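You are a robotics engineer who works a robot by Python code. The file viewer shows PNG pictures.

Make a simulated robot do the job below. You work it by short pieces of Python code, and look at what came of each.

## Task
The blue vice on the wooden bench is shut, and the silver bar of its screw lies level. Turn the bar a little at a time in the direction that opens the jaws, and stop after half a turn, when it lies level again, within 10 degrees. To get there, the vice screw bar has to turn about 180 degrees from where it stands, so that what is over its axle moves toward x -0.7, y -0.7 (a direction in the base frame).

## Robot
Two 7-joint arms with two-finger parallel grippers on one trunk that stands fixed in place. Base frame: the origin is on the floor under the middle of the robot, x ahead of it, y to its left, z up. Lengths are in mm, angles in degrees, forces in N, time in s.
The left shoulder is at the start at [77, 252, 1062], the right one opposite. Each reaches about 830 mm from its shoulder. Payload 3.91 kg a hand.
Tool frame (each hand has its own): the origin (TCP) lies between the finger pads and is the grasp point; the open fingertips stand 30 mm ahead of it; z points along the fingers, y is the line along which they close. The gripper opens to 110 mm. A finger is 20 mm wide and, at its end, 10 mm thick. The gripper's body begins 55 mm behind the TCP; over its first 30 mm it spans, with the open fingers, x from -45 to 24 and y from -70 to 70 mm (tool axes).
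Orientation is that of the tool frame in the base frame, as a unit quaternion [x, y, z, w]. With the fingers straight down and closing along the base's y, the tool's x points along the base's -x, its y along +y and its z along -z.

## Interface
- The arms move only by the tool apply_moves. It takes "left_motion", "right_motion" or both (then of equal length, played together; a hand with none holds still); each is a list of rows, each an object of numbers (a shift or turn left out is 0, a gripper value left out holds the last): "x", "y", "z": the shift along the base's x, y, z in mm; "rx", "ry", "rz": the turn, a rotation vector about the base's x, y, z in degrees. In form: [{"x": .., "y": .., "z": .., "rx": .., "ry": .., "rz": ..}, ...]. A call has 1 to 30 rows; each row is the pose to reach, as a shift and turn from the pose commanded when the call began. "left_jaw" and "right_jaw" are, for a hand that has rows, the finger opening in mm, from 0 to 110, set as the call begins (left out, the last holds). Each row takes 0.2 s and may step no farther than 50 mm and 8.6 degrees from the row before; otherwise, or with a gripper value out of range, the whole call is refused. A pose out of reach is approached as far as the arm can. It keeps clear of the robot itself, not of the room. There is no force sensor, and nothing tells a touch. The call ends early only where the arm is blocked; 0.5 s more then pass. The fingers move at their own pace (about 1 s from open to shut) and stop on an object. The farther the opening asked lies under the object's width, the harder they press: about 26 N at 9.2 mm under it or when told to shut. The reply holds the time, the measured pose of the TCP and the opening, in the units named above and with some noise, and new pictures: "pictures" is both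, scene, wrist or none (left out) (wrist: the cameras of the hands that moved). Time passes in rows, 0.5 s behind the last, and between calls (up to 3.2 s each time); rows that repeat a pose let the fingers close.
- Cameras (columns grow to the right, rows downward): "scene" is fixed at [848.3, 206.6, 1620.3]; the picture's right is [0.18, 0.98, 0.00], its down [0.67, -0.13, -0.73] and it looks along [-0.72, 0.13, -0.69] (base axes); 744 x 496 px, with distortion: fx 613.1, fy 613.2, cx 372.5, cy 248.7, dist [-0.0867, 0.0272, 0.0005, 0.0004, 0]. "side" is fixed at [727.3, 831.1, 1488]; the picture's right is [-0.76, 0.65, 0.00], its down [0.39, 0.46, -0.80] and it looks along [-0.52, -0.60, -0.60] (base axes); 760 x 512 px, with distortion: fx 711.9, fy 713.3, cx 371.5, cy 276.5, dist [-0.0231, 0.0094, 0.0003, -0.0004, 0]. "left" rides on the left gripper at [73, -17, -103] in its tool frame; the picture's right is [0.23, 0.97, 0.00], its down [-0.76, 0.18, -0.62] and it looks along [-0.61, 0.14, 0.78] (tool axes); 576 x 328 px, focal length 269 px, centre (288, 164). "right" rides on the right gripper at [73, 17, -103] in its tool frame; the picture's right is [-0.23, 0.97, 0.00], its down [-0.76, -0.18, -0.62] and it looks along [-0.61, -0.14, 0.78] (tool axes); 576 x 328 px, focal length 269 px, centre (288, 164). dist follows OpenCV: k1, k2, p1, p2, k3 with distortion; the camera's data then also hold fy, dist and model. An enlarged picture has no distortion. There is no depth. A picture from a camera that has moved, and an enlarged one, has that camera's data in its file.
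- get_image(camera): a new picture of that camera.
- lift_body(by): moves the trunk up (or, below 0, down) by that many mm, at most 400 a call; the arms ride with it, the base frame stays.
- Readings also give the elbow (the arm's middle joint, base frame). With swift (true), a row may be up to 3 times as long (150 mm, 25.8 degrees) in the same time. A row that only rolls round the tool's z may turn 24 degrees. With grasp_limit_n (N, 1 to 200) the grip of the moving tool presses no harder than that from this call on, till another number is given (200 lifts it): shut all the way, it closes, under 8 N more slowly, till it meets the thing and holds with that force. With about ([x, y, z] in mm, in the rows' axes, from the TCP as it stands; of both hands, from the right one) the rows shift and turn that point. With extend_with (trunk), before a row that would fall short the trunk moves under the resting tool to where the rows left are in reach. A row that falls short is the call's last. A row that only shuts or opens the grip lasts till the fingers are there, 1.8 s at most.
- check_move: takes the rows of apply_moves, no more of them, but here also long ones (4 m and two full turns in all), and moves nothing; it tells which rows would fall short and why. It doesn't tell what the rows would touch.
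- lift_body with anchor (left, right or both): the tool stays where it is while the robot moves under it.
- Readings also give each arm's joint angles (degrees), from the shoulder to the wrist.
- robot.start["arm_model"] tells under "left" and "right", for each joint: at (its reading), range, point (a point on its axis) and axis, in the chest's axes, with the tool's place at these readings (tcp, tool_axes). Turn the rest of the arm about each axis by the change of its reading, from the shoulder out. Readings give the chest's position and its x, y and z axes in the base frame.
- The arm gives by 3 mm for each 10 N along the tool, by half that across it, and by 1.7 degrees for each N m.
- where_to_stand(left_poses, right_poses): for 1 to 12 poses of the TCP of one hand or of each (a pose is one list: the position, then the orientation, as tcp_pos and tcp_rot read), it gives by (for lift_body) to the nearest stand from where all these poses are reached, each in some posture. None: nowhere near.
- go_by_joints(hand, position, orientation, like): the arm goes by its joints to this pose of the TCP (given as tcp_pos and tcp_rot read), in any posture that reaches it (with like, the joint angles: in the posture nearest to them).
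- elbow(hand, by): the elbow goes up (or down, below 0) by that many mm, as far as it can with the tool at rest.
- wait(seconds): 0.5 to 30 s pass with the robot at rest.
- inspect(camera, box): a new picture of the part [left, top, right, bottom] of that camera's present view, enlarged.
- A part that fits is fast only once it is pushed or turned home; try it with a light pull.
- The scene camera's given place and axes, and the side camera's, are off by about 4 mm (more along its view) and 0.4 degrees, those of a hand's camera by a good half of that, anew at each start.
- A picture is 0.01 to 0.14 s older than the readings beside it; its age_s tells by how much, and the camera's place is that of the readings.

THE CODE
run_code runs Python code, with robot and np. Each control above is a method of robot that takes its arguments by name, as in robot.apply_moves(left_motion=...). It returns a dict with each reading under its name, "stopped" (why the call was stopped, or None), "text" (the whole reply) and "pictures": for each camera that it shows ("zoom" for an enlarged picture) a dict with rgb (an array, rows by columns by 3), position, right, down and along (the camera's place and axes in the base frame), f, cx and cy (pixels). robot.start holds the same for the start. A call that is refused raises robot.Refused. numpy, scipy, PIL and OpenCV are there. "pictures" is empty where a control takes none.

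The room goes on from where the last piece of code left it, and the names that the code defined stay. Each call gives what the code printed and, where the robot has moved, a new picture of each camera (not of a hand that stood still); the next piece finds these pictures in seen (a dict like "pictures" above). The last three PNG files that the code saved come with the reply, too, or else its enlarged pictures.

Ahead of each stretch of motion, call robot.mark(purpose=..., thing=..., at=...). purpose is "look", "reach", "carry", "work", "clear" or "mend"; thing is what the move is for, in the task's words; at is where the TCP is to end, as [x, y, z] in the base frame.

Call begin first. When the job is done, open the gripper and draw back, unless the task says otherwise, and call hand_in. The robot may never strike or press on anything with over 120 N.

Request:
begin()

```text
The code runs in /workdir/runs/start0.
clock: 0.0
left_tcp_pos: [306.6, 446.2, 1131.0]
left_tcp_rot: [-0.001, 1.0, 0.0, 0.001]
left_opening: 110.0
left_joint angles: [59.3, 120.6, 1.7, 114.6, 129.1, -104.2, 22.6]
left_elbow: [24.3, 537.9, 1230.4]
right_tcp_pos: [429.6, 50.7, 1143.6]
right_tcp_rot: [0.0, 1.0, 0.0, 0.0]
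right_opening: 110.1
right_joint angles: [144.1, -0.4, -68.0, 77.3, -71.7, 114.7, -93.9]
right_elbow: [380.9, -221.4, 1197.7]
trunk travel left (down, up): [-325.0, 189.0]
chest position: [59.1, 0.5, 1073.4]
chest axes: [[0.8457, 0.0003, -0.5337], [-0.0004, 1.0, 0.0], [0.5337, 0.0002, 0.8457]]
at 0 s; pictures: scene, right, left, side
```

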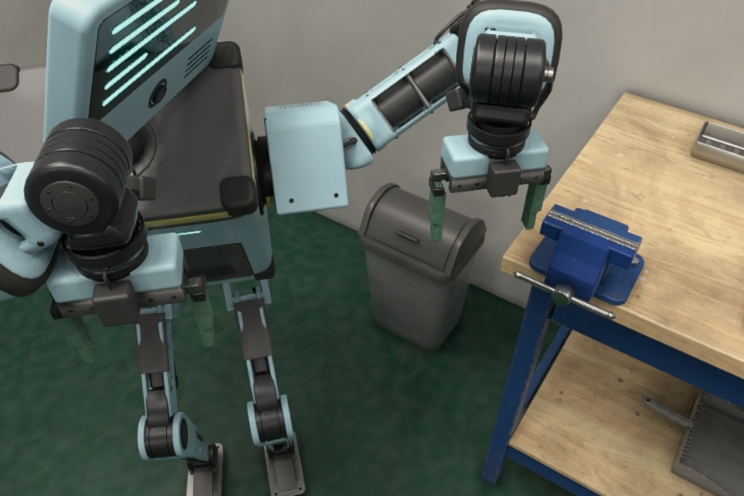

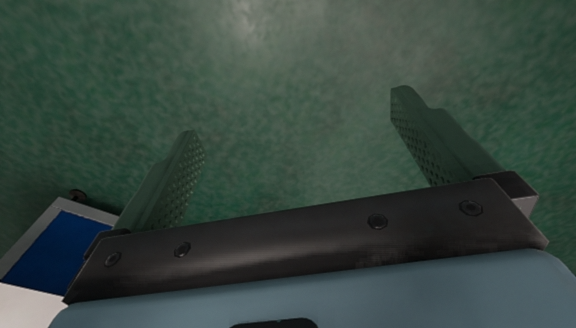

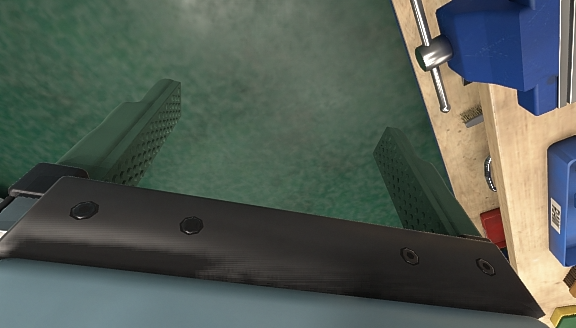

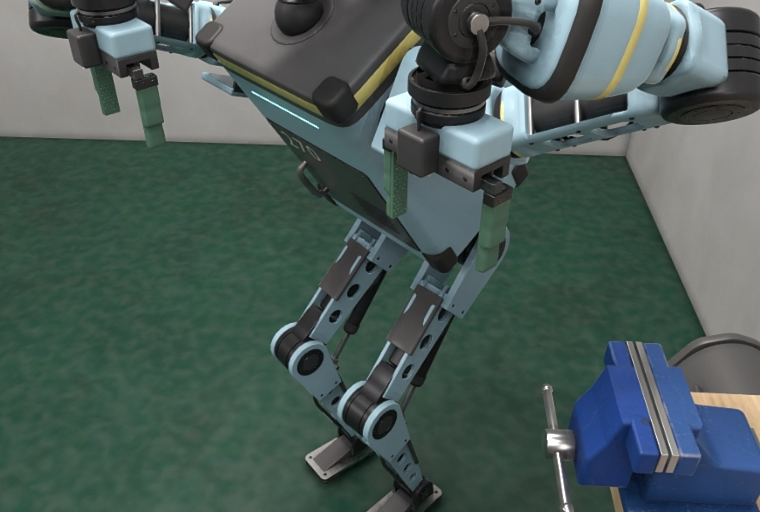

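```python
import json
from PIL import Image
s=robot.start
print(s.keys())
print(s['text'])
print(s['arm_model'])
for k,v in s['pictures'].items():
    print(k,{a:b for a,b in v.items() if a!='rgb'})
z1=robot.inspect(camera='scene',box=[500,200,660,340])
z2=robot.inspect(camera='side',box=[510,330,710,512])
z3=robot.inspect(camera='left',box=[386,0,576,140])
for i,z in enumerate([z1,z2,z3]):
    p=z['pictures']['zoom']
    print({a:b for a,b in p.items() if a!='rgb'},p['rgb'].shape)
    Image.fromarray(p['rgb']).save(f'z{i}.png')
```

```text
dict_keys(['stopped', 'text', 'clock', 'left_tcp_pos', 'left_tcp_rot', 'left_opening', 'left_joint angles', 'left_elbow', 'right_tcp_pos', 'right_tcp_rot', 'right_opening', 'right_joint angles', 'right_elbow', 'trunk travel left (down, up)', 'chest position', 'chest axes', 'pictures', 'arm_model'])
clock: 0.0
left_tcp_pos: [306.6, 446.2, 1131.0]
left_tcp_rot: [-0.001, 1.0, 0.0, 0.001]
left_opening: 110.0
left_joint angles: [59.3, 120.6, 1.7, 114.6, 129.1, -104.2, 22.6]
left_elbow: [24.3, 537.9, 1230.4]
right_tcp_pos: [429.6, 50.7, 1143.6]
right_tcp_rot: [0.0, 1.0, 0.0, 0.0]
right_opening: 110.1
right_joint angles: [144.1, -0.4, -68.0, 77.3, -71.7, 114.7, -93.9]
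right_elbow: [380.9, -221.4, 1197.7]
trunk travel left (down, up): [-325.0, 189.0]
chest position: [59.1, 0.5, 1073.4]
chest axes: [[0.8457, 0.0003, -0.5337], [-0.0004, 1.0, 0.0], [0.5337, 0.0002, 0.8457]]
{'left': {'at': [59.29, 120.63, 1.73, 114.59, 129.06, -104.16, 22.64], 'range': [[-66.0, 170.0], [-23.0, 147.0], [-147.0, 147.0], [2.0, 144.0], [-164.0, 164.0], [-115.0, 115.0], [-172.0, 172.0]], 'point': [[20.0, 182.0, 0.0], [20.0, 252.0, 0.0], [-23.7, 337.9, 26.0], [-111.2, 537.9, 112.8], [-55.5, 524.6, 198.1], [75.3, 446.9, 341.3], [104.7, 446.9, 294.8]], 'axis': [[0.0, -1.0, 0.0], [0.5106, 0.0, 0.8598], [0.4381, -0.8604, -0.2602], [0.7549, 0.5093, -0.4133], [-0.6262, 0.3721, -0.6852], [-0.3241, -0.9235, -0.2053], [-0.5344, -0.0003, 0.8452]], 'slides': [False, False, False, False, False, False, False], 'tcp': [176.9, 446.9, 180.7], 'tool_axes': [[-0.8452, -0.0015, -0.5344], [-0.0014, 1.0, -0.0005], [0.5344, 0.0003, -0.8452]]}, 'right': {'at': [144.06, -0.4, -68.0, 77.33, -71.65, 114.73, -93.95], 'range': [[-66.0, 170.0], [-23.0, 147.0], [-147.0, 147.0], [2.0, 144.0], [-164.0, 164.0], [-115.0, 115.0], [-172.0, 172.0]], 'point': [[20.0, -182.0, 0.0], [20.0, -252.0, 0.0], [78.6, -251.3, 80.8], [206.1, -221.9, 275.9], [208.5, -138.7, 336.2], [172.8, 50.6, 417.1], [202.2, 50.6, 370.6]], 'axis': [[0.0, -1.0, 0.0], [0.8096, 0.0, -0.5869], [0.5869, 0.007, 0.8096], [-0.7491, -0.3746, 0.5463], [-0.1709, 0.9061, 0.387], [-0.8433, 0.0686, -0.5331], [0.5343, 0.0001, -0.8453]], 'slides': [False, False, False, False, False, False, False], 'tcp': [274.3, 50.6, 256.5], 'tool_axes': [[-0.8453, -0.0002, -0.5343], [-0.0003, 1.0, 0.0], [0.5343, 0.0001, -0.8453]]}}
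scene {'position': array([ 848.3,  206.6, 1620.3]), 'right': array([0.1836, 0.983 , 0.    ]), 'down': array([ 0.6736, -0.1258, -0.7283]), 'along': array([-0.7159,  0.1337, -0.6852]), 'f': 613.1, 'cx': 372.5, 'cy': 248.7, 'fy': 613.2, 'dist': array([-0.0867,  0.0272,  0.0005,  0.0004,  0.    ]), 'model': 'radial', 'age_s': 0.069}
right {'position': array([ 355.6,   67.3, 1246.2]), 'right': array([0.2268, 0.974 , 0.0016]), 'down': array([ 0.7612, -0.1783,  0.6235]), 'along': array([ 0.6075, -0.1402, -0.7818]), 'f': 268.6, 'cx': 288.0, 'cy': 164.0, 'age_s': 0.02}
left {'position': array([ 231.7,  430.1, 1235.5]), 'right': array([-0.229 ,  0.9734,  0.0017]), 'down': array([0.7596, 0.1776, 0.6257]), 'along': array([ 0.6087,  0.1445, -0.7801]), 'f': 268.6, 'cx': 288.0, 'cy': 164.0, 'age_s': 0.03}
side {'position': array([ 727.3,  831.1, 1488. ]), 'right': array([-0.7574,  0.6529,  0.    ]), 'down': array([ 0.3949,  0.4581, -0.7964]), 'along': array([-0.5199, -0.6032, -0.6048]), 'f': 711.9, 'cx': 371.5, 'cy': 276.5, 'fy': 713.3, 'dist': array([-0.0231,  0.0094,  0.0003, -0.0004,  0.    ]), 'model': 'radial', 'age_s': 0.07}
{'position': array([ 848.3,  206.6, 1620.3]), 'right': array([0.1836, 0.983 , 0.    ]), 'down': array([ 0.6736, -0.1258, -0.7283]), 'along': array([-0.7159,  0.1337, -0.6852]), 'f': 2149.2, 'cx': -366.2, 'cy': 174.1, 'age_s': 0.069} (500, 744, 3)
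{'position': array([ 727.3,  831.1, 1488. ]), 'right': array([-0.7574,  0.6529,  0.    ]), 'down': array([ 0.3949,  0.4581, -0.7964]), 'along': array([-0.5199, -0.6032, -0.6048]), 'f': 1985.3, 'cx': -288.9, 'cy': -149.1, 'age_s': 0.07} (511, 760, 3)
{'position': array([ 231.7,  430.1, 1235.5]), 'right': array([-0.229 ,  0.9734,  0.0017]), 'down': array([0.7596, 0.1776, 0.6257]), 'along': array([ 0.6087,  0.1445, -0.7801]), 'f': 629.3, 'cx': -98.7, 'cy': 384.2, 'age_s': 0.03} (328, 576, 3)
at 0 s; pictures: z0.png, z1.png, z2.png
```

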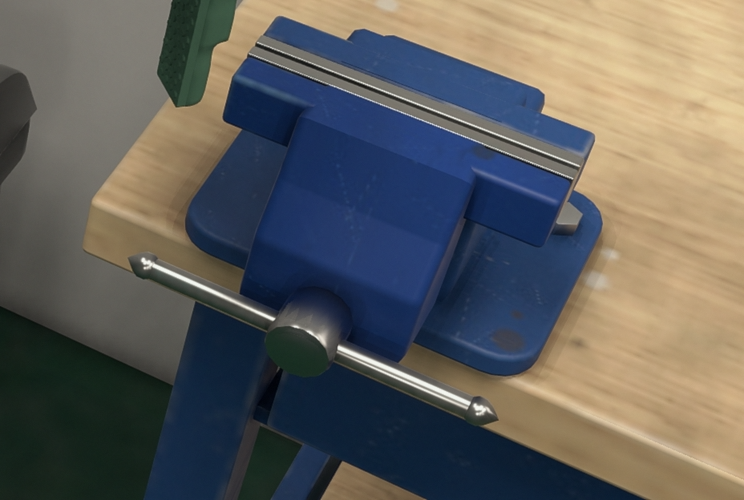

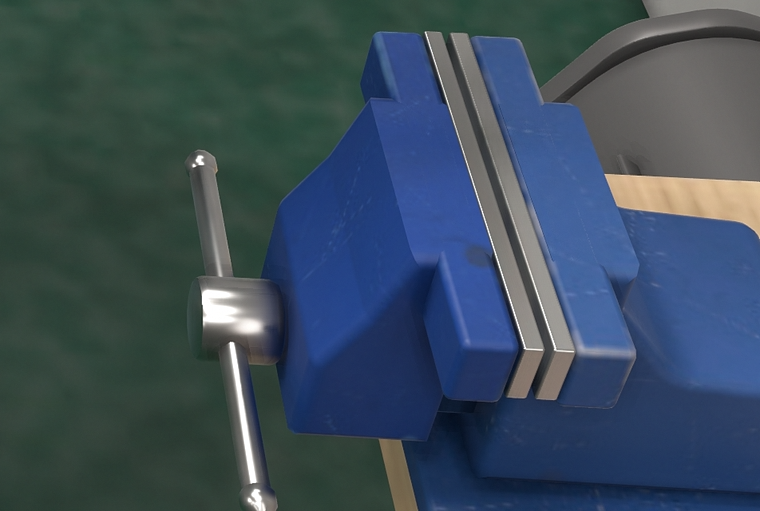

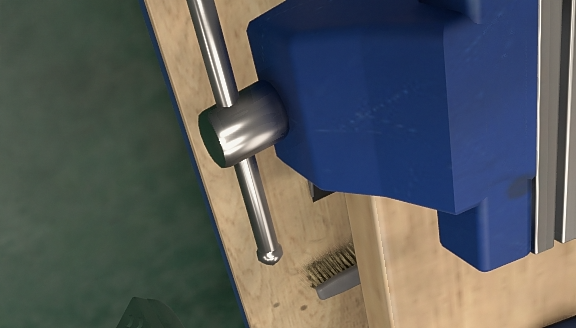

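```python
import cv2
from scipy.spatial.transform import Rotation as Rot
np.set_printoptions(precision=2,suppress=True)
def ray(c,uv):
    u,v=uv
    if 'dist' in c and c.get('dist') is not None:
        K=np.array([[c['f'],0,c['cx']],[0,c.get('fy',c['f']),c['cy']],[0,0,1]])
        x,y=cv2.undistortPoints(np.array([[[u,v]]],float),K,np.array(c['dist']))[0,0]
    else:
        x=(u-c['cx'])/c['f'];y=(v-c['cy'])/c['f']
    d=np.array(c['along'])+x*np.array(c['right'])+y*np.array(c['down'])
    return np.array(c['position'],float),d/np.linalg.norm(d)
def tri(obs):
    A=np.zeros((3,3));b=np.zeros(3);rs=[ray(c,uv) for c,uv in obs]
    for o,d in rs:
        M=np.eye(3)-np.outer(d,d);A+=M;b+=M@o
    p=np.linalg.solve(A,b)
    return p,[round(float(np.linalg.norm(np.cross(p-o,d))),1) for o,d in rs]
def proj(c,p):
    q=np.array(p)-c['position']
    x=q@c['right']/(q@c['along']);y=q@c['down']/(q@c['along'])
    if c.get('dist') is not None:
        k1,k2,p1,p2,k3=c['dist'];r2=x*x+y*y;k=1+k1*r2+k2*r2*r2+k3*r2**3
        x,y=x*k+2*p1*x*y+p2*(r2+2*x*x),y*k+p1*(r2+2*y*y)+2*p2*x*y
    return np.array([c['cx']+c['f']*x,c['cy']+c.get('fy',c['f'])*y])
c1,c2,c3=[z['pictures']['zoom'] for z in (z1,z2,z3)]
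A,e=tri([(c1,(143,266)),(c2,(201,164))]);print('A',A,e)
B,e=tri([(c1,(481,410)),(c2,(258,499))]);print('B',B,e)
B3,e=tri([(c1,(481,410)),(c2,(258,499)),(c3,(269,256))]);print('B',B3,e)
H,e=tri([(c1,(298,351)),(c2,(195,319))]);print('H',H,e)
H3,e=tri([(c1,(298,351)),(c2,(195,319)),(c3,(211,139))]);print('H',H3,e)
print(B-A,np.linalg.norm(B-A),(A+B)/2,np.degrees(np.arctan2(*(B-A)[[1,0]])))
print('jaw',tri([(c1,(249,55)),(c2,(424,32))]),tri([(c1,(575,179)),(c2,(526,350))]))
print('jaw2',tri([(c1,(262,37)),(c2,(467,34))]),tri([(c1,(585,157)),(c2,(574,351))]))
z4=robot.inspect(camera='scene',box=[440,180,744,496])
z5=robot.inspect(camera='side',box=[525,410,605,475])
z6=robot.inspect(camera='scene',box=[505,255,625,335])
for i,z in enumerate([z4,z5,z6]):
    p=z['pictures']['zoom']
    Image.fromarray(p['rgb']).save(f'z{i}.png')
```

```text
A [236.98 550.78 936.13] [2.5, 2.5]
B [344.53 657.06 939.87] [2.2, 2.2]
B [340.16 657.16 934.21] [3.8, 3.2, 2.3]
H [299.08 596.92 937.72] [3.0, 3.0]
H [293.55 596.56 931.58] [4.4, 4.2, 2.7]
[107.55 106.27   3.74] 151.24678433583549 [290.75 603.92 938.  ] 44.65631389351651
jaw (array([ 194.53,  601.56, 1014.54]), [3.0, 3.0]) (array([ 294.17,  701.43, 1015.65]), [2.9, 2.9])
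jaw2 (array([ 183.82,  612.02, 1014.41]), [3.0, 3.0]) (array([ 284.04,  711.08, 1016.54]), [3.3, 3.3])
at 0 s; pictures: z0.png, z1.png, z2.png
```

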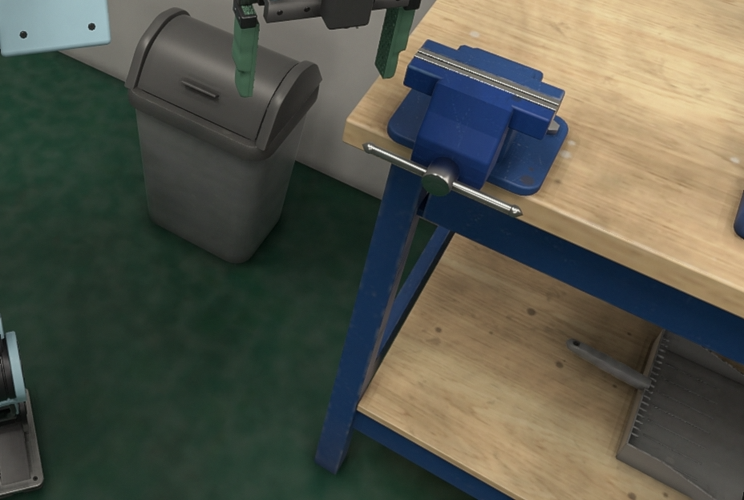

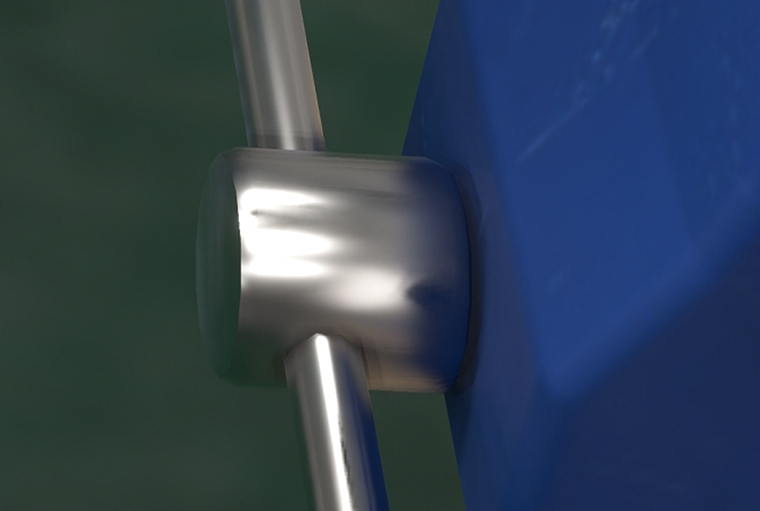

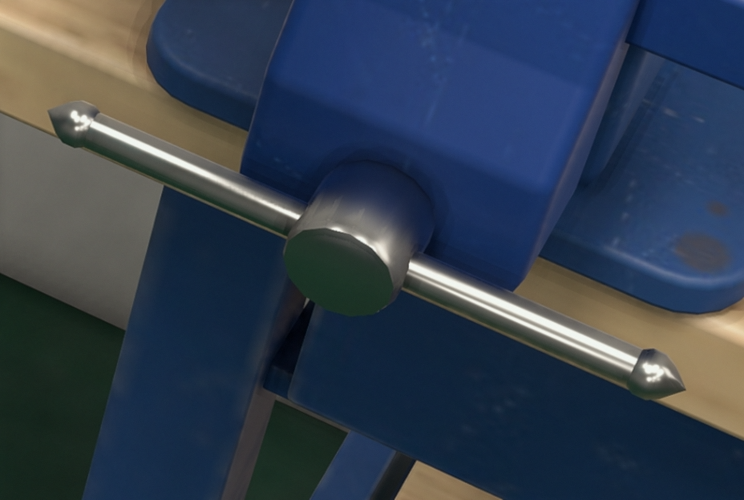

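```python
from scipy.optimize import least_squares
M=s['arm_model']['left']
q0=np.array(M['at']);rng=np.array(M['range']);PT=np.array(M['point']);AX=np.array(M['axis']);AX/=np.linalg.norm(AX,axis=1)[:,None]
chp=np.array(s['chest position']);chR=np.array(s['chest axes']).T
T0=np.array(M['tool_axes']).T
print(chR@np.array(M['tcp'])+chp, chR@T0)
def fk(q,chp=chp,chR=chR):
    R=np.eye(3);t=np.zeros(3);pts=[]
    for i in range(7):
        pts.append(R@PT[i]+t)
        Ri=Rot.from_rotvec(AX[i]*np.radians(q[i]-q0[i])).as_matrix()
        t=R@(PT[i]-Ri@PT[i])+t;R=R@Ri
    p=R@np.array(M['tcp'])+t
    return chR@p+chp,chR@R@T0,np.array([chR@x+chp for x in pts])
print(fk(q0))
def ik(p,R,qi,w=0.0,chp=chp,chR=chR):
    def f(q):
        a,b,_=fk(q,chp,chR)
        return np.r_[a-p,Rot.from_matrix(b@R.T).as_rotvec()*300,w*(q-qi)]
    r=least_squares(f,np.clip(qi,rng[:,0]+1.1,rng[:,1]-1.1),bounds=(rng[:,0]+1,rng[:,1]-1))
    return r.x,np.linalg.norm(r.fun[:6])
n=np.array([-1,1,0])/2**.5;u=np.array([1,1,0])/2**.5;Z=np.array([0,0,1.])
C=np.array([289.,603.,935.])
def Rturn(th): return Rot.from_rotvec(-n*np.radians(th)).as_matrix()
# tool z = n, y = +-Z
def Rt(sy): 
    y=sy*Z;return np.array([np.cross(y,n),y,n]).T
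rs=np.random.RandomState(0)
for r in (0,50,-50):
  for th in (0,90,180):
    p=C+Rturn(th)@(u*r)-18*n;R=Rturn(th)@Rt(1)
    sols=[]
    for k in range(8):
        q,e=ik(p,R,rs.uniform(rng[:,0],rng[:,1]))
        sols.append((e,q))
    sols.sort(key=lambda x:x[0])
    print(r,th)
    for e,q in sols[:4]: print('   ',round(e,1),q.round(0),fk(q)[2][3].round(0))
```

```text
[ 304.97  447.49 1131.81] [[-1. -0.  0.]
 [-0.  1.  0.]
 [-0.  0. -1.]]
(array([ 304.97,  447.49, 1131.81]), array([[-1., -0.,  0.],
       [-0.,  1.,  0.],
       [-0.,  0., -1.]]), array([[  75.94,  182.51, 1062.73],
       [  75.91,  252.51, 1062.73],
       [  52.8 ,  338.4 , 1108.04],
       [  25.04,  538.39, 1228.14],
       [ 117.68,  525.12, 1270.55],
       [ 304.75,  447.49, 1321.85],
       [ 304.8 ,  447.49, 1266.83]]))
0 0
    0.0 [  64.   -6.   44.  106. -115.  -81.  -33.] [270. 240. 791.]
    0.0 [143.  -4. 138. 106. 133. -63.  56.] [ 396.  247. 1159.]
    0.0 [ -17.  142.   -7.  106.  -85.  110. -104.] [ 293.  461. 1208.]
    0.0 [  53.    9.   29.  106. -101. -100.  -39.] [217. 319. 767.]
0 90
    0.0 [  76.  -15.   59.  106.   51.   67. -114.] [315. 189. 838.]
    0.0 [  49.   16.   23.  106.   84.  108. -131.] [196. 357. 769.]
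    0.0 [  61.   -3.   40.  106.   69.   85. -125.] [257. 257. 782.]
    0.0 [  51.   13.   26.  106.  -98. -105.   50.] [205. 340. 767.]
0 180
    0.0 [  48.   21.   20.  106.  -92. -114.  139.] [184. 380. 773.]
    0.0 [ -17.  138.   -4.  106.   92. -114. -103.] [ 281.  478. 1201.]
    0.0 [ 59.   1.  37. 106.  72.  89. -36.] [245. 274. 775.]
    0.0 [ 63.  -5.  43. 106.  66.  83. -34.] [265. 246. 787.]
50 0
    0.0 [ 58.  15.  27.  94.  83. 102. 145.] [238. 353. 788.]
    0.0 [ 72.  -3.  49.  94.  61.  78. 153.] [305. 258. 820.]
    0.0 [ 127.   -9.  118.   94.  -23.   57. -146.] [ 409.  224. 1077.]
    0.0 [  65.    4.   39.   94. -109.  -88.  -32.] [275. 296. 798.]
50 90
    0.0 [142. -13. 126. 109. 142. -57. 133.] [ 393.  203. 1157.]
    0.0 [  52.   24.   19.  109.  -94. -113.   40.] [204. 397. 790.]
    0.0 [  -8.  142.   -9.  109.   93. -114.  162.] [ 264.  463. 1241.]
    0.0 [136. -16. 119. 109. 151. -53. 126.] [ 397.  184. 1125.]
50 180
    0.0 [ -15.  145.   -9.  117.  100. -106.  -95.] [ 296.  445. 1224.]
    0.0 [ 43.  13.  22. 117.  81. 110. -45.] [165. 340. 753.]
    0.0 [ -15.  144.   -9.  117.  100. -108.  -95.] [ 292.  451. 1222.]
    0.0 [ 65. -17.  49. 117.  60.  73. -32.] [266. 179. 798.]
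-50 0
    0.0 [  43.   14.   22.  117.  -98. -111.  -45.] [163. 345. 754.]
    0.0 [ 48.   4.  29. 117.  76.  99. 137.] [190. 290. 751.]
    0.0 [140. -14. 134. 117. 140. -55.  56.] [ 395.  194. 1145.]
    0.0 [ 49.   1.  31. 117.  74.  96. 138.] [199. 275. 753.]
-50 90
    0.0 [134.  -4. 138. 102. 138. -62. 147.] [ 407.  248. 1111.]
    0.0 [ -27.  142.   -4.  102.   96. -106.  170.] [ 317.  458. 1170.]
    0.0 [  44.   18.   21.  102.   89.  114. -122.] [169. 363. 761.]
    0.0 [ -27.  137.    0.  102.   92. -112.  170.] [ 300.  480. 1161.]
-50 180
    0.0 [  64.    6.   37.   94. -107.  -91.  148.] [267. 307. 794.]
    0.0 [ 54.  24.  19.  94.  91. 112. -35.] [214. 395. 794.]
    0.0 [  53.   25.   18.   94.  -87. -114.  145.] [210. 403. 796.]
    0.0 [ 56.  20.  22.  94.  88. 108. -35.] [223. 379. 791.]
at 0 s; pictures: none, as the robot has not moved
```

```python
def row(p,R,p0,R0):
    rv=np.degrees(Rot.from_matrix(R@R0.T).as_rotvec());d=p-p0
    return dict(x=float(d[0]),y=float(d[1]),z=float(d[2]),rx=float(rv[0]),ry=float(rv[1]),rz=float(rv[2]))
p0=np.array(s['left_tcp_pos']);R0=Rot.from_quat(s['left_tcp_rot']).as_matrix()
for r in (0,48,-48):
    poses=[(C+u*r-80*n,Rt(-1))]+[(C+Rturn(th)@(u*r)-18*n,Rturn(th)@Rt(-1)) for th in range(0,181,30)]
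    print(r)
    print(robot.check_move(left_motion=[row(p,R,p0,R0) for p,R in poses])['text'])
    print(robot.where_to_stand(left_poses=[list(map(float,np.r_[p,Rot.from_matrix(R).as_quat()])) for p,R in poses])['text'])
```

```text
0
every row is in reach
by: 0.0
48
every row is in reach
by: 0.0
-48
every row is in reach
by: 0.0
at 0 s; pictures: scene, side
```

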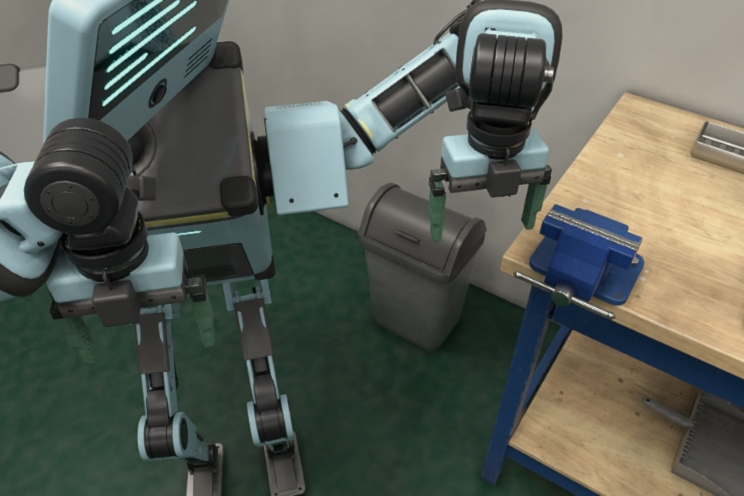

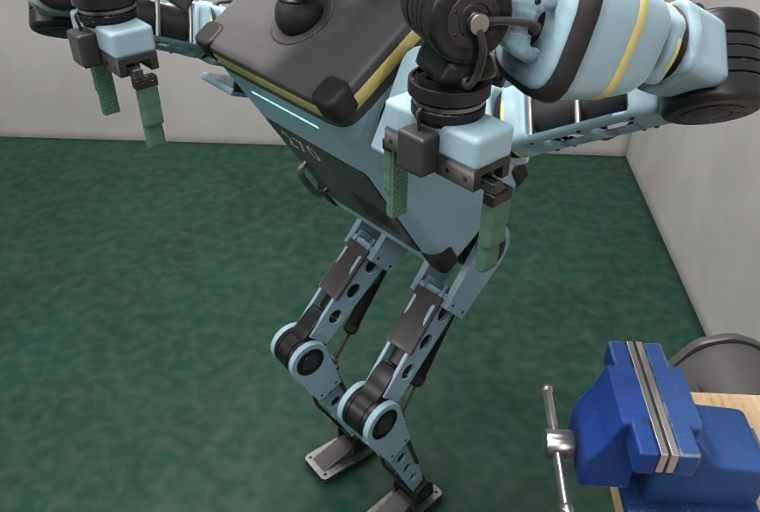

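```python
def loc(p): 
    d=p-C;return np.array([d@u,d@n,d[2]])
for nm,o in dict(topR=[(c1,(421,297)),(c2,(297,375))],botR=[(c1,(400,361)),(c2,(292,432))],topL=[(c1,(256,232)),(c2,(280,205))],
   A=[(c1,(143,266)),(c2,(201,164))],B=[(c1,(481,410)),(c2,(258,499))],H=[(c1,(298,351)),(c2,(195,319))],
   jaw=[(c1,(541,246)),(c2,(448,399))]).items():
    p,e=tri(o);print(nm,loc(p),e)
from scipy.spatial.transform import Slerp
r=46
pre=C+u*r-75*n;Rg=Rt(-1)
def way(t):
    sl=Slerp([0,1],Rot.from_matrix([R0,Rg]))
    return p0+(pre-p0)*t,sl(t).as_matrix()
print(np.degrees(Rot.from_matrix(Rg@R0.T).magnitude()),pre,loc(p0))
q=q0.copy()
for t in np.linspace(0,1,11):
    p,R=way(t);q,e=ik(p,R,q,0.05);print(round(t,1),loc(p),loc(p+30*R[:,2]),q.round(0),round(e,1),fk(q)[2][3].round(0))
for th in range(0,181,20):
    p,R=C+Rturn(th)@(u*r)-18*n,Rturn(th)@Rg;q,e=ik(p,R,q,0.05);print(th,q.round(0),round(e,1),fk(q)[2][3].round(0))
z1b=robot.inspect(camera='side',box=[360,140,540,290])
z2b=robot.inspect(camera='scene',box=[410,150,570,260])
for i,z in enumerate([z1b,z2b]):
    Image.fromarray(z['pictures']['zoom']['rgb']).save(f'z{i}.png')
```

```text
topR [41.14 15.48 29.17] [7.4, 7.4]
botR [39.54 18.47 -8.4 ] [3.2, 3.2]
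topL [-33.92  20.43  25.31] [4.3, 4.3]
A [-73.71  -0.14   1.13] [2.5, 2.5]
B [77.49 -1.04  4.87] [2.2, 2.2]
H [  2.82 -11.43   2.72] [3.0, 3.0]
jaw [72.17 49.27 54.82] [3.1, 3.1]
148.75581091070077 [374.56 582.49 935.  ] [ -98.43 -123.32  196.  ]
0.0 [ -98.43 -123.32  196.  ] [ -98.39 -123.36  166.  ] [  59.  121.    2.  115.  129. -104.   23.] 0.0 [  26.  538. 1229.]
0.1 [ -83.99 -118.49  176.4 ] [ -88.99 -115.91  146.93] [  50.  118.    4.  109.  131. -109.   11.] 0.0 [  57.  544. 1225.]
0.2 [ -69.54 -113.66  156.8 ] [ -78.87 -107.7   128.91] [  39.  118.    6.  104.  131. -114.   -2.] 0.0 [  88.  544. 1226.]
0.3 [ -55.1  -108.82  137.2 ] [-67.74 -98.97 111.84] [  28.  125.    3.   99.  134. -114.  -21.] 0.0 [ 121.  523. 1253.]
0.4 [ -40.66 -103.99  117.6 ] [-55.38 -89.98  95.54] [  17.  132.   -0.   94.  135. -114.  -39.] 0.0 [ 164.  498. 1271.]
0.5 [-26.21 -99.16  98.  ] [-41.65 -80.99  79.79] [   7.  139.   -3.   91.  134. -114.  -56.] 0.0 [ 211.  474. 1274.]
0.6 [-11.77 -94.33  78.4 ] [-26.5  -72.3   64.33] [  -3.  143.   -4.   88.  130. -114.  -71.] 0.0 [ 252.  454. 1263.]
0.7 [  2.67 -89.5   58.8 ] [ -9.99 -64.17  48.9 ] [ -10.  146.   -4.   87.  124. -114.  -84.] 0.0 [ 284.  441. 1245.]
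0.8 [ 17.11 -84.66  39.2 ] [  7.76 -56.8   33.2 ] [ -16.  146.   -2.   88.  116. -114.  -94.] 3.7 [ 302.  440. 1223.]
0.9 [ 31.56 -79.83  19.6 ] [ 26.52 -50.37  16.97] [ -22.  146.   -0.   89.  106. -114. -104.] 2.1 [ 316.  439. 1201.]
1.0 [ 46. -75.   0.] [ 46. -45.   0.] [ -26.  146.    1.   91.   97. -113. -113.] 0.0 [ 326.  438. 1183.]
0 [ -21.  141.   -6.   95.   92. -109. -112.] 0.0 [ 300.  464. 1192.]
20 [ -18.  142.   -7.   97.   92. -110.  -93.] 0.0 [ 294.  462. 1205.]
40 [ -15.  142.   -8.  100.   92. -110.  -73.] 0.0 [ 287.  459. 1219.]
60 [ -12.  143.  -10.  103.   93. -111.  -51.] 0.0 [ 281.  456. 1231.]
80 [ -10.  144.  -11.  107.   95. -111.  -29.] 0.0 [ 276.  452. 1241.]
100 [  -9.  145.  -11.  111.   96. -110.   -7.] 0.0 [ 275.  448. 1247.]
120 [  -9.  146.  -12.  114.   98. -109.   16.] 0.0 [ 277.  444. 1249.]
140 [ -10.  146.  -11.  116.   99. -108.   39.] 0.0 [ 281.  443. 1244.]
160 [ -12.  146.  -11.  116.  100. -107.   62.] 0.0 [ 289.  443. 1236.]
180 [ -16.  146.  -10.  116.  100. -106.   84.] 0.0 [ 298.  443. 1224.]
at 0 s; pictures: z0.png, z1.png
```

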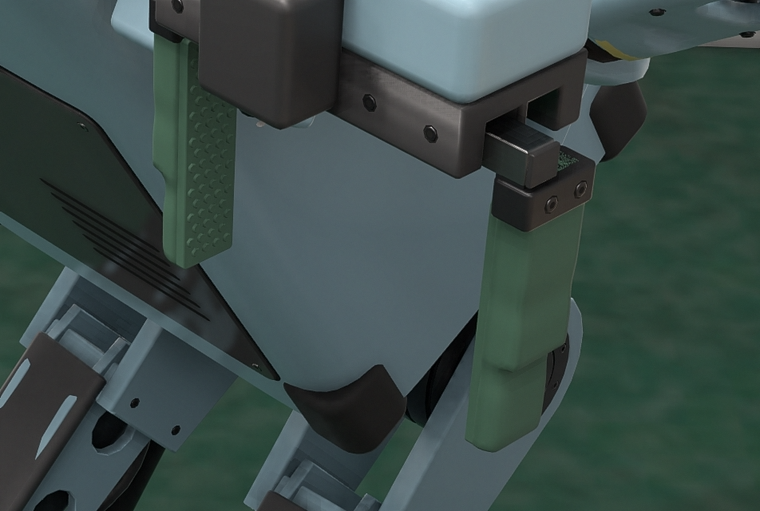

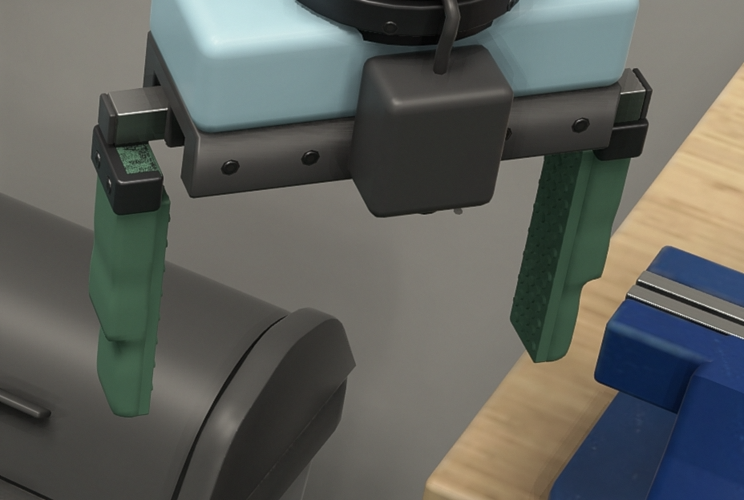

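```python
def overlay(c,p,R,op,name,extra=[]):
    im=np.ascontiguousarray(c['rgb']).copy()
    for sg in (1,-1):
        pts=[p+R@np.array([x,sg*(op/2+y),30]) for x,y in ((-10,0),(10,0),(10,10),(-10,10))]
        uv=np.array([proj(c,x) for x in pts])
        print(name,sg,uv.round(1).tolist())
        cv2.polylines(im,[(uv*16).astype(np.int32)],True,(255,0,0),1,cv2.LINE_AA,4)
        for x in (-10,10):
            a=proj(c,p+R@np.array([x,sg*op/2,30]));b=proj(c,p+R@np.array([x,sg*op/2,-30]))
            cv2.line(im,tuple((a*16).astype(int)),tuple((b*16).astype(int)),(255,255,0),1,cv2.LINE_AA,4)
    for e in extra:
        a=proj(c,e);cv2.circle(im,tuple((a*16).astype(int)),40,(255,0,255),1,cv2.LINE_AA,4)
    Image.fromarray(im).save(name)
overlay(z1b['pictures']['zoom'],p0,R0,110,'z0.png')
overlay(z2b['pictures']['zoom'],p0,R0,110,'z1.png')
overlay(s['pictures']['left'],p0,R0,110,'z2.png')
```

```text
z0.png 1 [[470.7, 445.8], [520.8, 417.0], [549.0, 433.6], [498.9, 462.9]]
z0.png -1 [[192.6, 276.5], [242.1, 252.8], [219.3, 239.4], [169.9, 262.7]]
z1.png 1 [[520.9, 388.3], [495.6, 342.5], [528.7, 338.2], [554.6, 383.9]]
z1.png -1 [[142.6, 437.8], [123.7, 390.2], [89.2, 394.6], [107.4, 442.4]]
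z2.png 1 [[367.8, 152.6], [382.0, 125.3], [397.9, 128.7], [382.7, 155.5]]
z2.png -1 [[185.7, 117.0], [185.5, 83.5], [165.4, 79.2], [167.2, 113.4]]
at 0 s; pictures: z0.png, z1.png, z2.png
```

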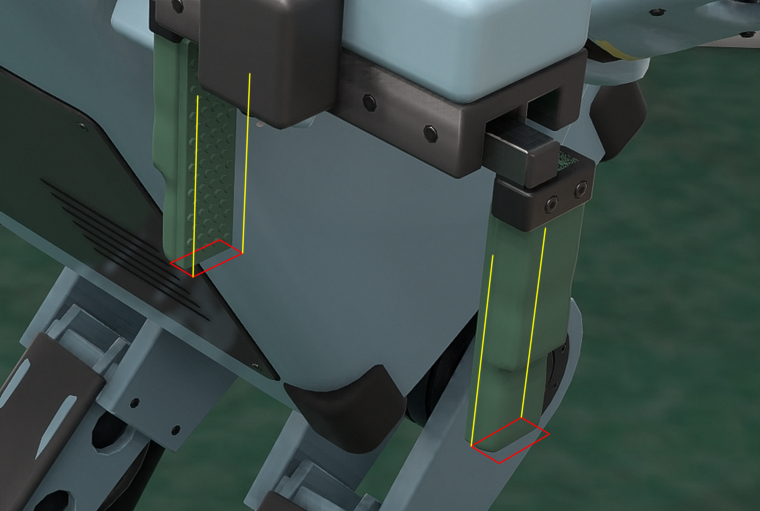

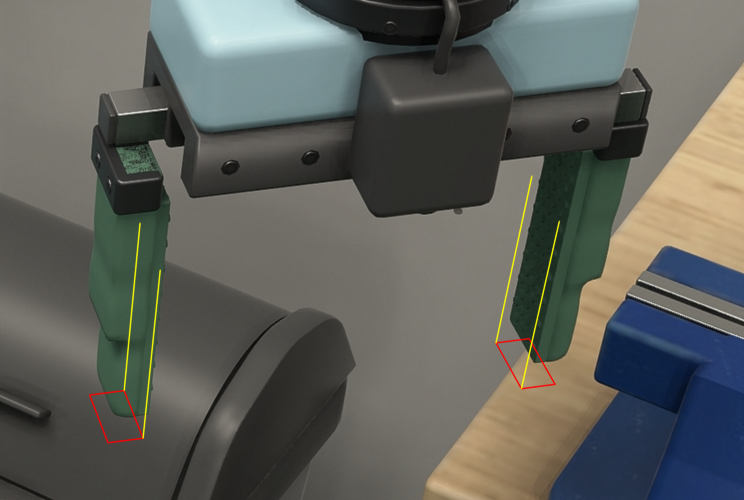

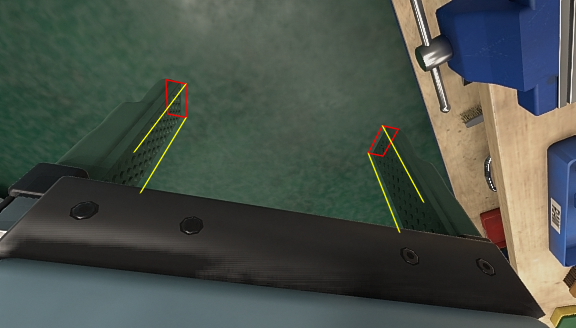

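```python
cs=z2b['pictures']['zoom'];cd=z1b['pictures']['zoom']
off={'scene':np.array([11,-22])/cs['f'],'side':np.array([-7,-6])/cd['f']}
def corr(c,k):
    c=dict(c);c['cx']=c['cx']+off[k][0]*c['f'];c['cy']=c['cy']+off[k][1]*c['f'];return c
d1,d2=corr(c1,'scene'),corr(c2,'side')
res={}
for nm,o in dict(botR=[(d1,(400,361)),(d2,(292,432))],topL=[(d1,(256,232)),(d2,(280,205))],
   A=[(d1,(143,266)),(d2,(201,164))],B=[(d1,(481,410)),(d2,(258,499))],H=[(d1,(298,351)),(d2,(195,319))],
   j1=[(d1,(249,55)),(d2,(424,32))],j2=[(d1,(575,179)),(d2,(526,350))]).items():
    p,e=tri(o);res[nm]=p;print(nm,p,loc(p),e)
print(tri([(d1,(481,410)),(d2,(258,499)),(c3,(269,256))]))
print((res['A']+res['B'])/2)
```

```text
botR [300.14 643.77 916.03] [ 36.7   20.96 -18.97] [0.1, 0.1]
topL [246.3  592.78 950.2 ] [-37.42  22.97  15.2 ] [1.1, 1.1]
A [232.47 549.65 925.53] [-77.7    2.25  -9.47] [0.8, 0.8]
B [341.33 656.89 929.81] [75.11  1.1  -5.19] [0.8, 0.8]
H [295.34 596.2  927.45] [-0.32 -9.29 -7.55] [0.2, 0.2]
j1 [ 189.9   601.05 1005.28] [-71.45  68.69  70.28] [0.3, 0.3]
j2 [ 290.7   701.74 1006.86] [71.02 68.62 71.86] [0.2, 0.2]
(array([340.47, 657.51, 929.37]), [1.2, 0.9, 1.3])
[286.9  603.27 927.67]
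at 0 s; pictures: none, as the robot has not moved
```

```python
C=np.array([286.7,603.7,927.5]);r=50
Rg=Rturn(1.0)@Rt(-1)
pre=C+Rturn(1.0)@(u*r)-58*n
N=24
sl=Slerp([0,1],Rot.from_matrix([R0,Rg]))
def ease(t,a=0.2):
    v=1/(1-a)
    return v*t*t/(2*a) if t<a else (1-v*(1-t)**2/(2*a) if t>1-a else v*(t-a/2))
ctrl=C+u*20-115*n+Z*40
rows=[]
for i in range(1,N+1):
    t=ease(i/N)
    p=(1-t)**2*p0+2*t*(1-t)*((p0+pre)/2*0.6+ctrl*0.4)+t*t*pre
    rows.append(row(p,sl(t).as_matrix(),p0,R0))
turn=[row(C+Rturn(th)@(u*r)-15*n,Rturn(th)@Rt(-1),p0,R0) for th in (1,45,90,135,180)]
ck=robot.check_move(left_motion=rows+turn)['text'];print(ck)
if ck.startswith('every row'):
    robot.mark(purpose='reach',thing='vice screw bar',at=[float(x) for x in C+u*r-15*n])
    o=robot.apply_moves(left_motion=rows,left_jaw=45,pictures='both');print(o['text'])
    cp,cR=pre.copy(),Rg.copy()
```

```text
every row is in reach
clock: 5.1
left_tcp_pos: [363.1, 599.5, 928.3]
left_tcp_rot: [-0.65, -0.277, 0.265, 0.656]
left_opening: 44.4
left_joint angles: [-25.5, 144.2, -1.2, 91.6, 95.0, -111.0, -111.3]
left_elbow: [321.7, 444.2, 1181.2]
right_tcp_pos: [429.7, 50.8, 1143.6]
right_tcp_rot: [0.0, 1.0, 0.0, 0.0]
right_opening: 110.1
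right_joint angles: [144.0, -0.4, -68.0, 77.3, -71.7, 114.7, -94.0]
right_elbow: [380.9, -221.4, 1197.7]
left joints allow a turn about the tool's z of: [60.0, -280.0]
trunk travel left (down, up): [-325.0, 189.0]
chest position: [59.2, 0.6, 1073.6]
chest axes: [[0.8458, 0.0, -0.5336], [0.0, 1.0, -0.0001], [0.5336, 0.0001, 0.8458]]
at 5 s; pictures: scene, left, side
```

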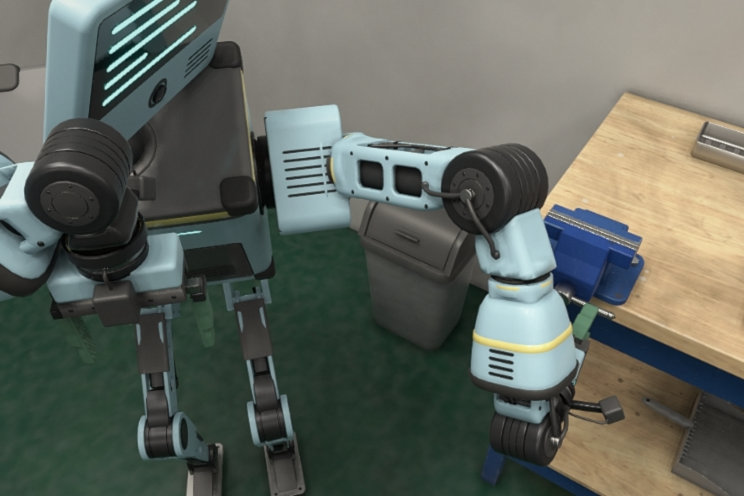

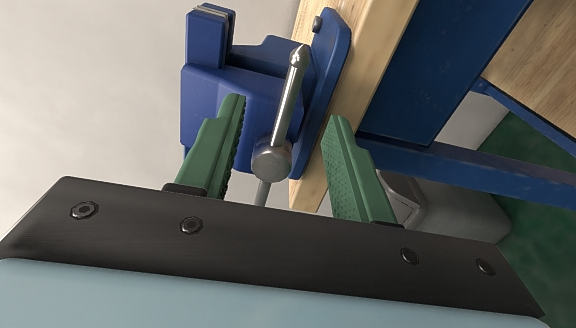

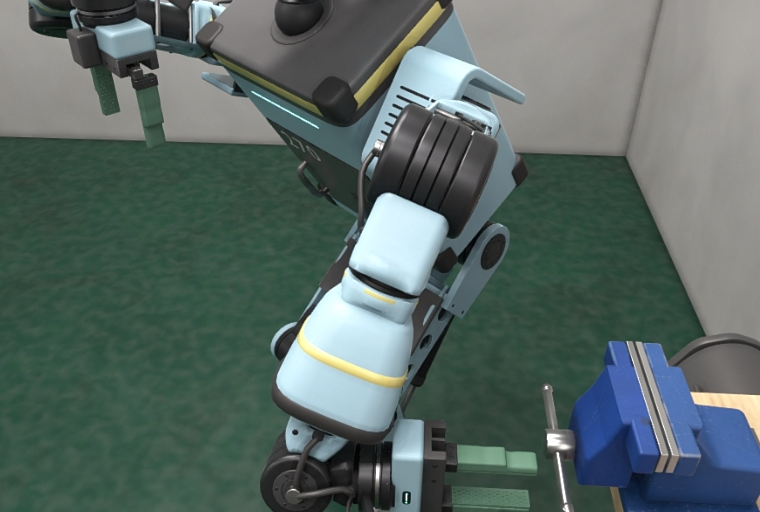

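```python
def pose(o): return np.array(o['left_tcp_pos']),Rot.from_quat(o['left_tcp_rot']).as_matrix()
p1,R1=pose(o)
w1=robot.inspect(camera='left',box=[190,30,390,215])['pictures']['zoom']
w2=robot.inspect(camera='side',box=[480,380,640,512])['pictures']['zoom']
w3=robot.inspect(camera='scene',box=[540,270,640,350])['pictures']['zoom']
ex=[res['A'],res['B'],res['H'],C]
overlay(w1,p1,R1,44.4,'z0.png',ex)
overlay(corr(w2,'side'),p1,R1,44.4,'z1.png',ex)
overlay(corr(w3,'scene'),p1,R1,44.4,'z2.png',ex)
print([proj(w1,e) for e in ex],w1['f'])
```

```text
z0.png 1 [[342.5, 198.2], [362.1, 145.7], [392.7, 152.3], [370.9, 203.9]]
z0.png -1 [[210.1, 171.9], [219.2, 114.7], [185.2, 107.3], [178.8, 165.7]]
z1.png 1 [[262.8, 429.0], [271.8, 497.0], [266.3, 521.8], [257.6, 453.8]]
z1.png -1 [[287.4, 313.5], [297.3, 381.4], [303.3, 354.0], [293.1, 286.2]]
z2.png 1 [[298.4, 347.0], [379.0, 382.8], [369.6, 409.1], [289.8, 373.3]]
z2.png -1 [[338.4, 225.3], [422.2, 261.1], [432.3, 232.5], [347.8, 196.7]]
[array([229.75, 343.53]), array([299.61,  51.76]), array([256.24, 246.69]), array([257.04, 230.86])] 476.3
at 5 s; pictures: z0.png, z1.png, z2.png
```

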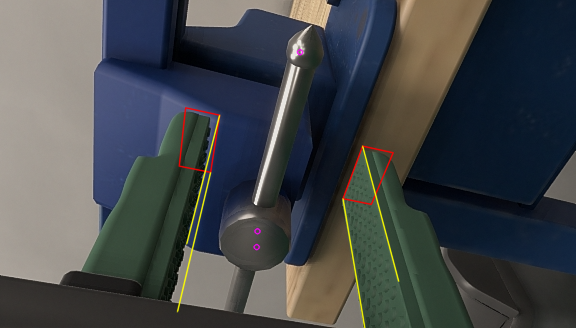

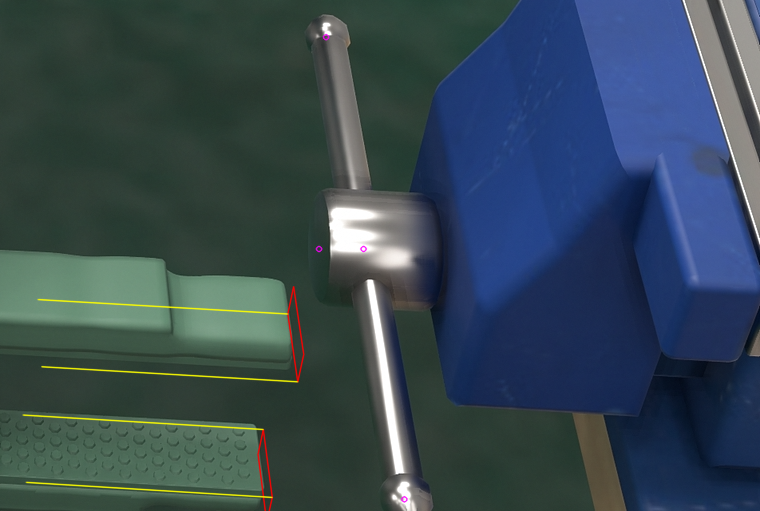

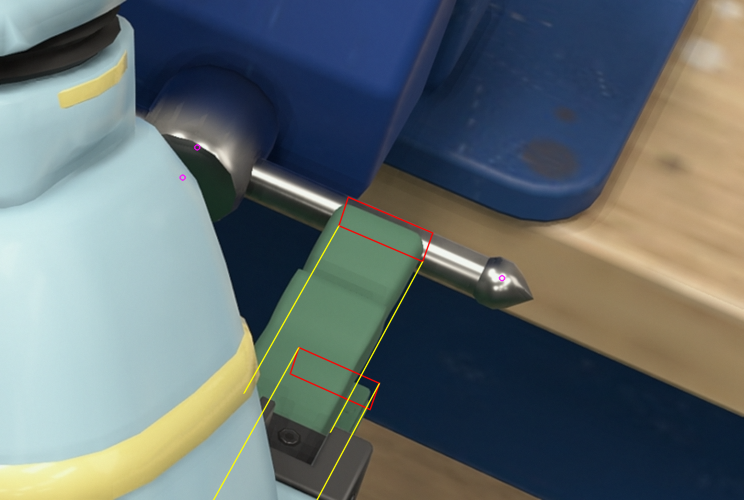

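```python
C=np.array([286.8,603.8,927.8])
def tp(th,out=0): return C+Rturn(th)@(u*r)-(15+out)*n,Rturn(th)@Rt(-1)
g,Rg=tp(1.0)
robot.mark(purpose='reach',thing='vice screw bar',at=[float(x) for x in g])
rows=[row(cp+(g-cp)*t,Rg,cp,cR) for t in (0.15,0.45,0.75,0.93,1.0)]
o=robot.apply_moves(left_motion=rows,left_jaw=30);print(o['left_tcp_pos'],o['stopped'])
cp,cR=g.copy(),Rg.copy()
if o['stopped'] is None:
    o=robot.apply_moves(left_motion=[dict(x=0)],left_jaw=0,pictures='both');print(o['text'])
    print(loc(pose(o)[0]))
    w1=robot.inspect(camera='left',box=[190,30,390,215])['pictures']['zoom']
    w2=robot.inspect(camera='side',box=[480,330,700,512])['pictures']['zoom']
    Image.fromarray(w1['rgb']).save('z0.png');Image.fromarray(w2['rgb']).save('z1.png')
```

```text
[330.9, 628.7, 929.1] None
clock: 7.8
left_tcp_pos: [332.3, 629.0, 928.0]
left_tcp_rot: [-0.65, -0.28, 0.262, 0.656]
left_opening: 9.8
left_joint angles: [-22.1, 141.0, -6.6, 94.6, 91.6, -107.7, -110.4]
left_elbow: [300.1, 462.6, 1186.9]
right_tcp_pos: [429.8, 51.1, 1143.6]
right_tcp_rot: [0.0, 1.0, 0.0, 0.0]
right_opening: 110.1
right_joint angles: [144.0, -0.4, -68.0, 77.4, -71.7, 114.7, -94.0]
right_elbow: [381.7, -221.4, 1197.6]
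left joints allow a turn about the tool's z of: [60.0, -280.0]
trunk travel left (down, up): [-325.0, 189.0]
chest position: [58.3, 0.1, 1073.7]
chest axes: [[0.846, -0.0002, -0.5332], [0.0, 1.0, -0.0003], [0.5332, 0.0003, 0.846]]
[ 49.99 -14.35   0.2 ]
at 8 s; pictures: scene, left, side, z0.png, z1.png
```

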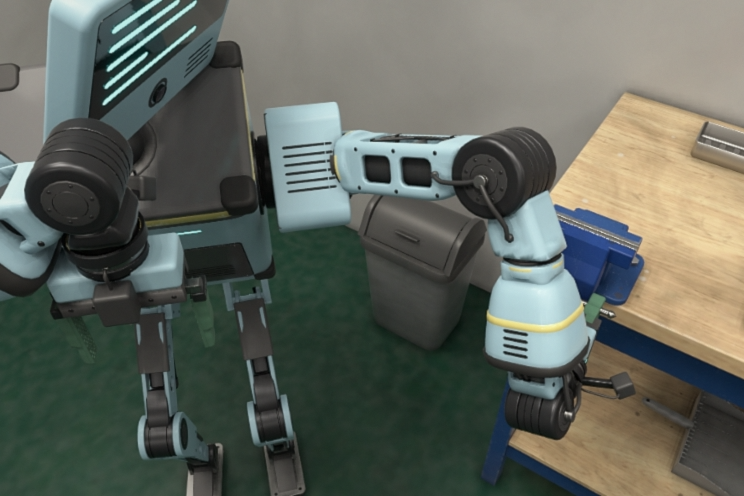

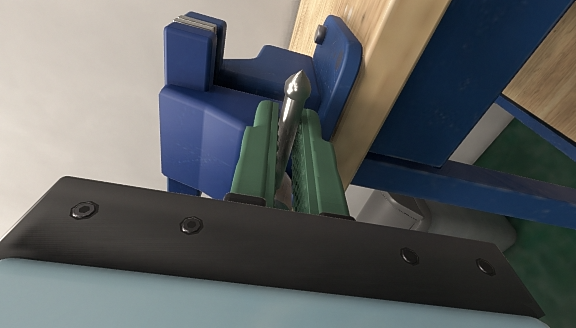

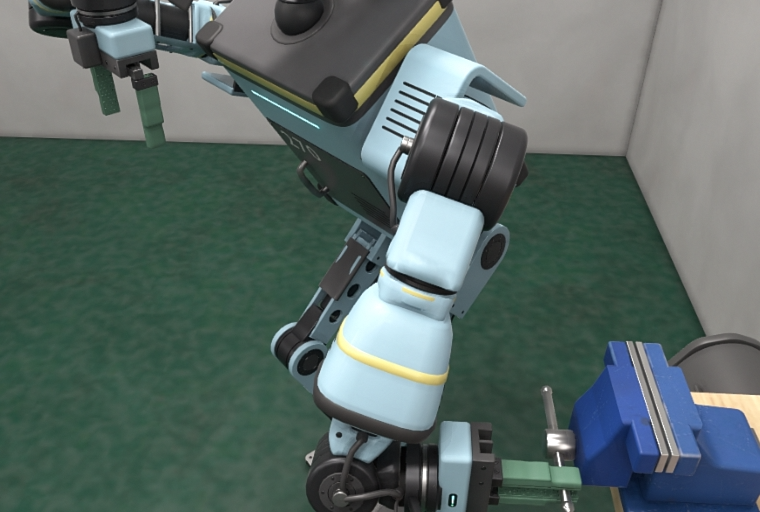

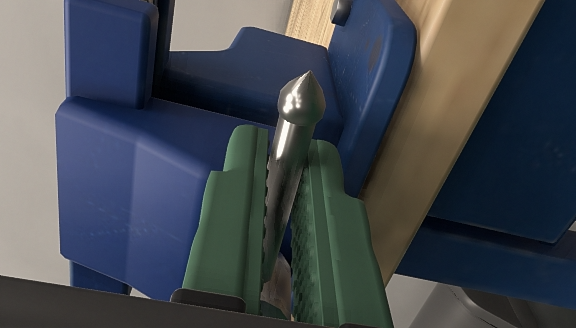

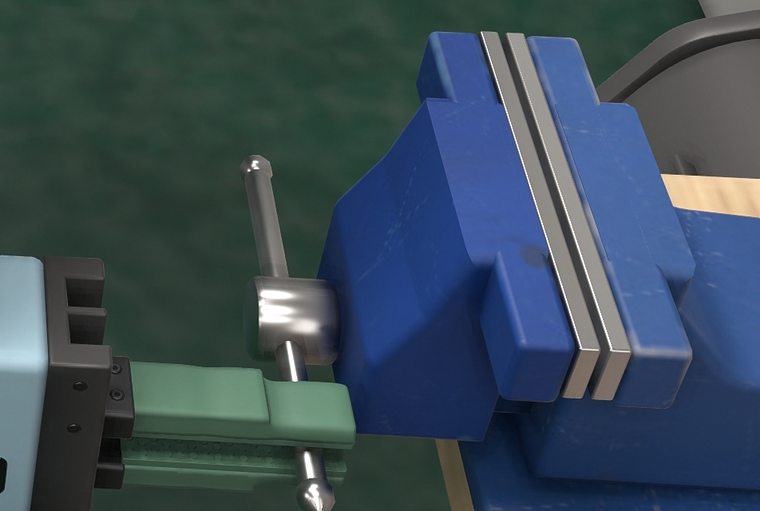

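```python
C=C+np.array([0,0,-0.5])
th_now=1.0
def turn_to(th1,N,outrate=2.0):
    global cp,cR,th_now,o
    rows=[]
    for i in range(1,N+1):
        th=th_now+(th1-th_now)*ease(i/N,0.2)
        p,R=tp(th,outrate*th/180);rows.append(row(p,R,cp,cR))
    robot.mark(purpose='work',thing='vice screw bar',at=[float(x) for x in p])
    o=robot.apply_moves(left_motion=rows,pictures='both');print(o['text'])
    cp,cR,th_now=p,R,th1
    pm,Rm=pose(o);print('err',loc(pm)-loc(p),np.degrees(Rot.from_matrix(Rm@R.T).as_rotvec())@np.array([u,n,Z]).T)
    w1=robot.inspect(camera='left',box=[190,30,390,215])['pictures']['zoom']
    w2=robot.inspect(camera='side',box=[480,330,700,512])['pictures']['zoom']
    Image.fromarray(w1['rgb']).save('z0.png');Image.fromarray(w2['rgb']).save('z1.png')
    return w1,w2
w1,w2=turn_to(45,10)
```

```text
clock: 10.1
left_tcp_pos: [322.6, 618.5, 961.6]
left_tcp_rot: [-0.501, -0.502, -0.002, 0.705]
left_opening: 9.7
left_joint angles: [-14.2, 141.7, -9.2, 100.8, 91.7, -109.7, -66.8]
left_elbow: [283.6, 462.5, 1220.9]
right_tcp_pos: [428.9, 52.8, 1143.8]
right_tcp_rot: [0.0, 1.0, 0.0, 0.0]
right_opening: 110.1
right_joint angles: [144.0, -0.4, -68.0, 77.4, -71.7, 114.7, -94.0]
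right_elbow: [381.7, -221.4, 1197.6]
left joints allow a turn about the tool's z of: [100.0, -240.0]
trunk travel left (down, up): [-325.0, 189.0]
chest position: [59.9, -0.8, 1073.6]
chest axes: [[0.8459, -0.0004, -0.5333], [0.0, 1.0, -0.0006], [0.5333, 0.0005, 0.8459]]
err [ 0.35  0.58 -1.06] [-0.34 -0.22 -0.1 ]
at 10 s; pictures: scene, left, side, z0.png, z1.png
```

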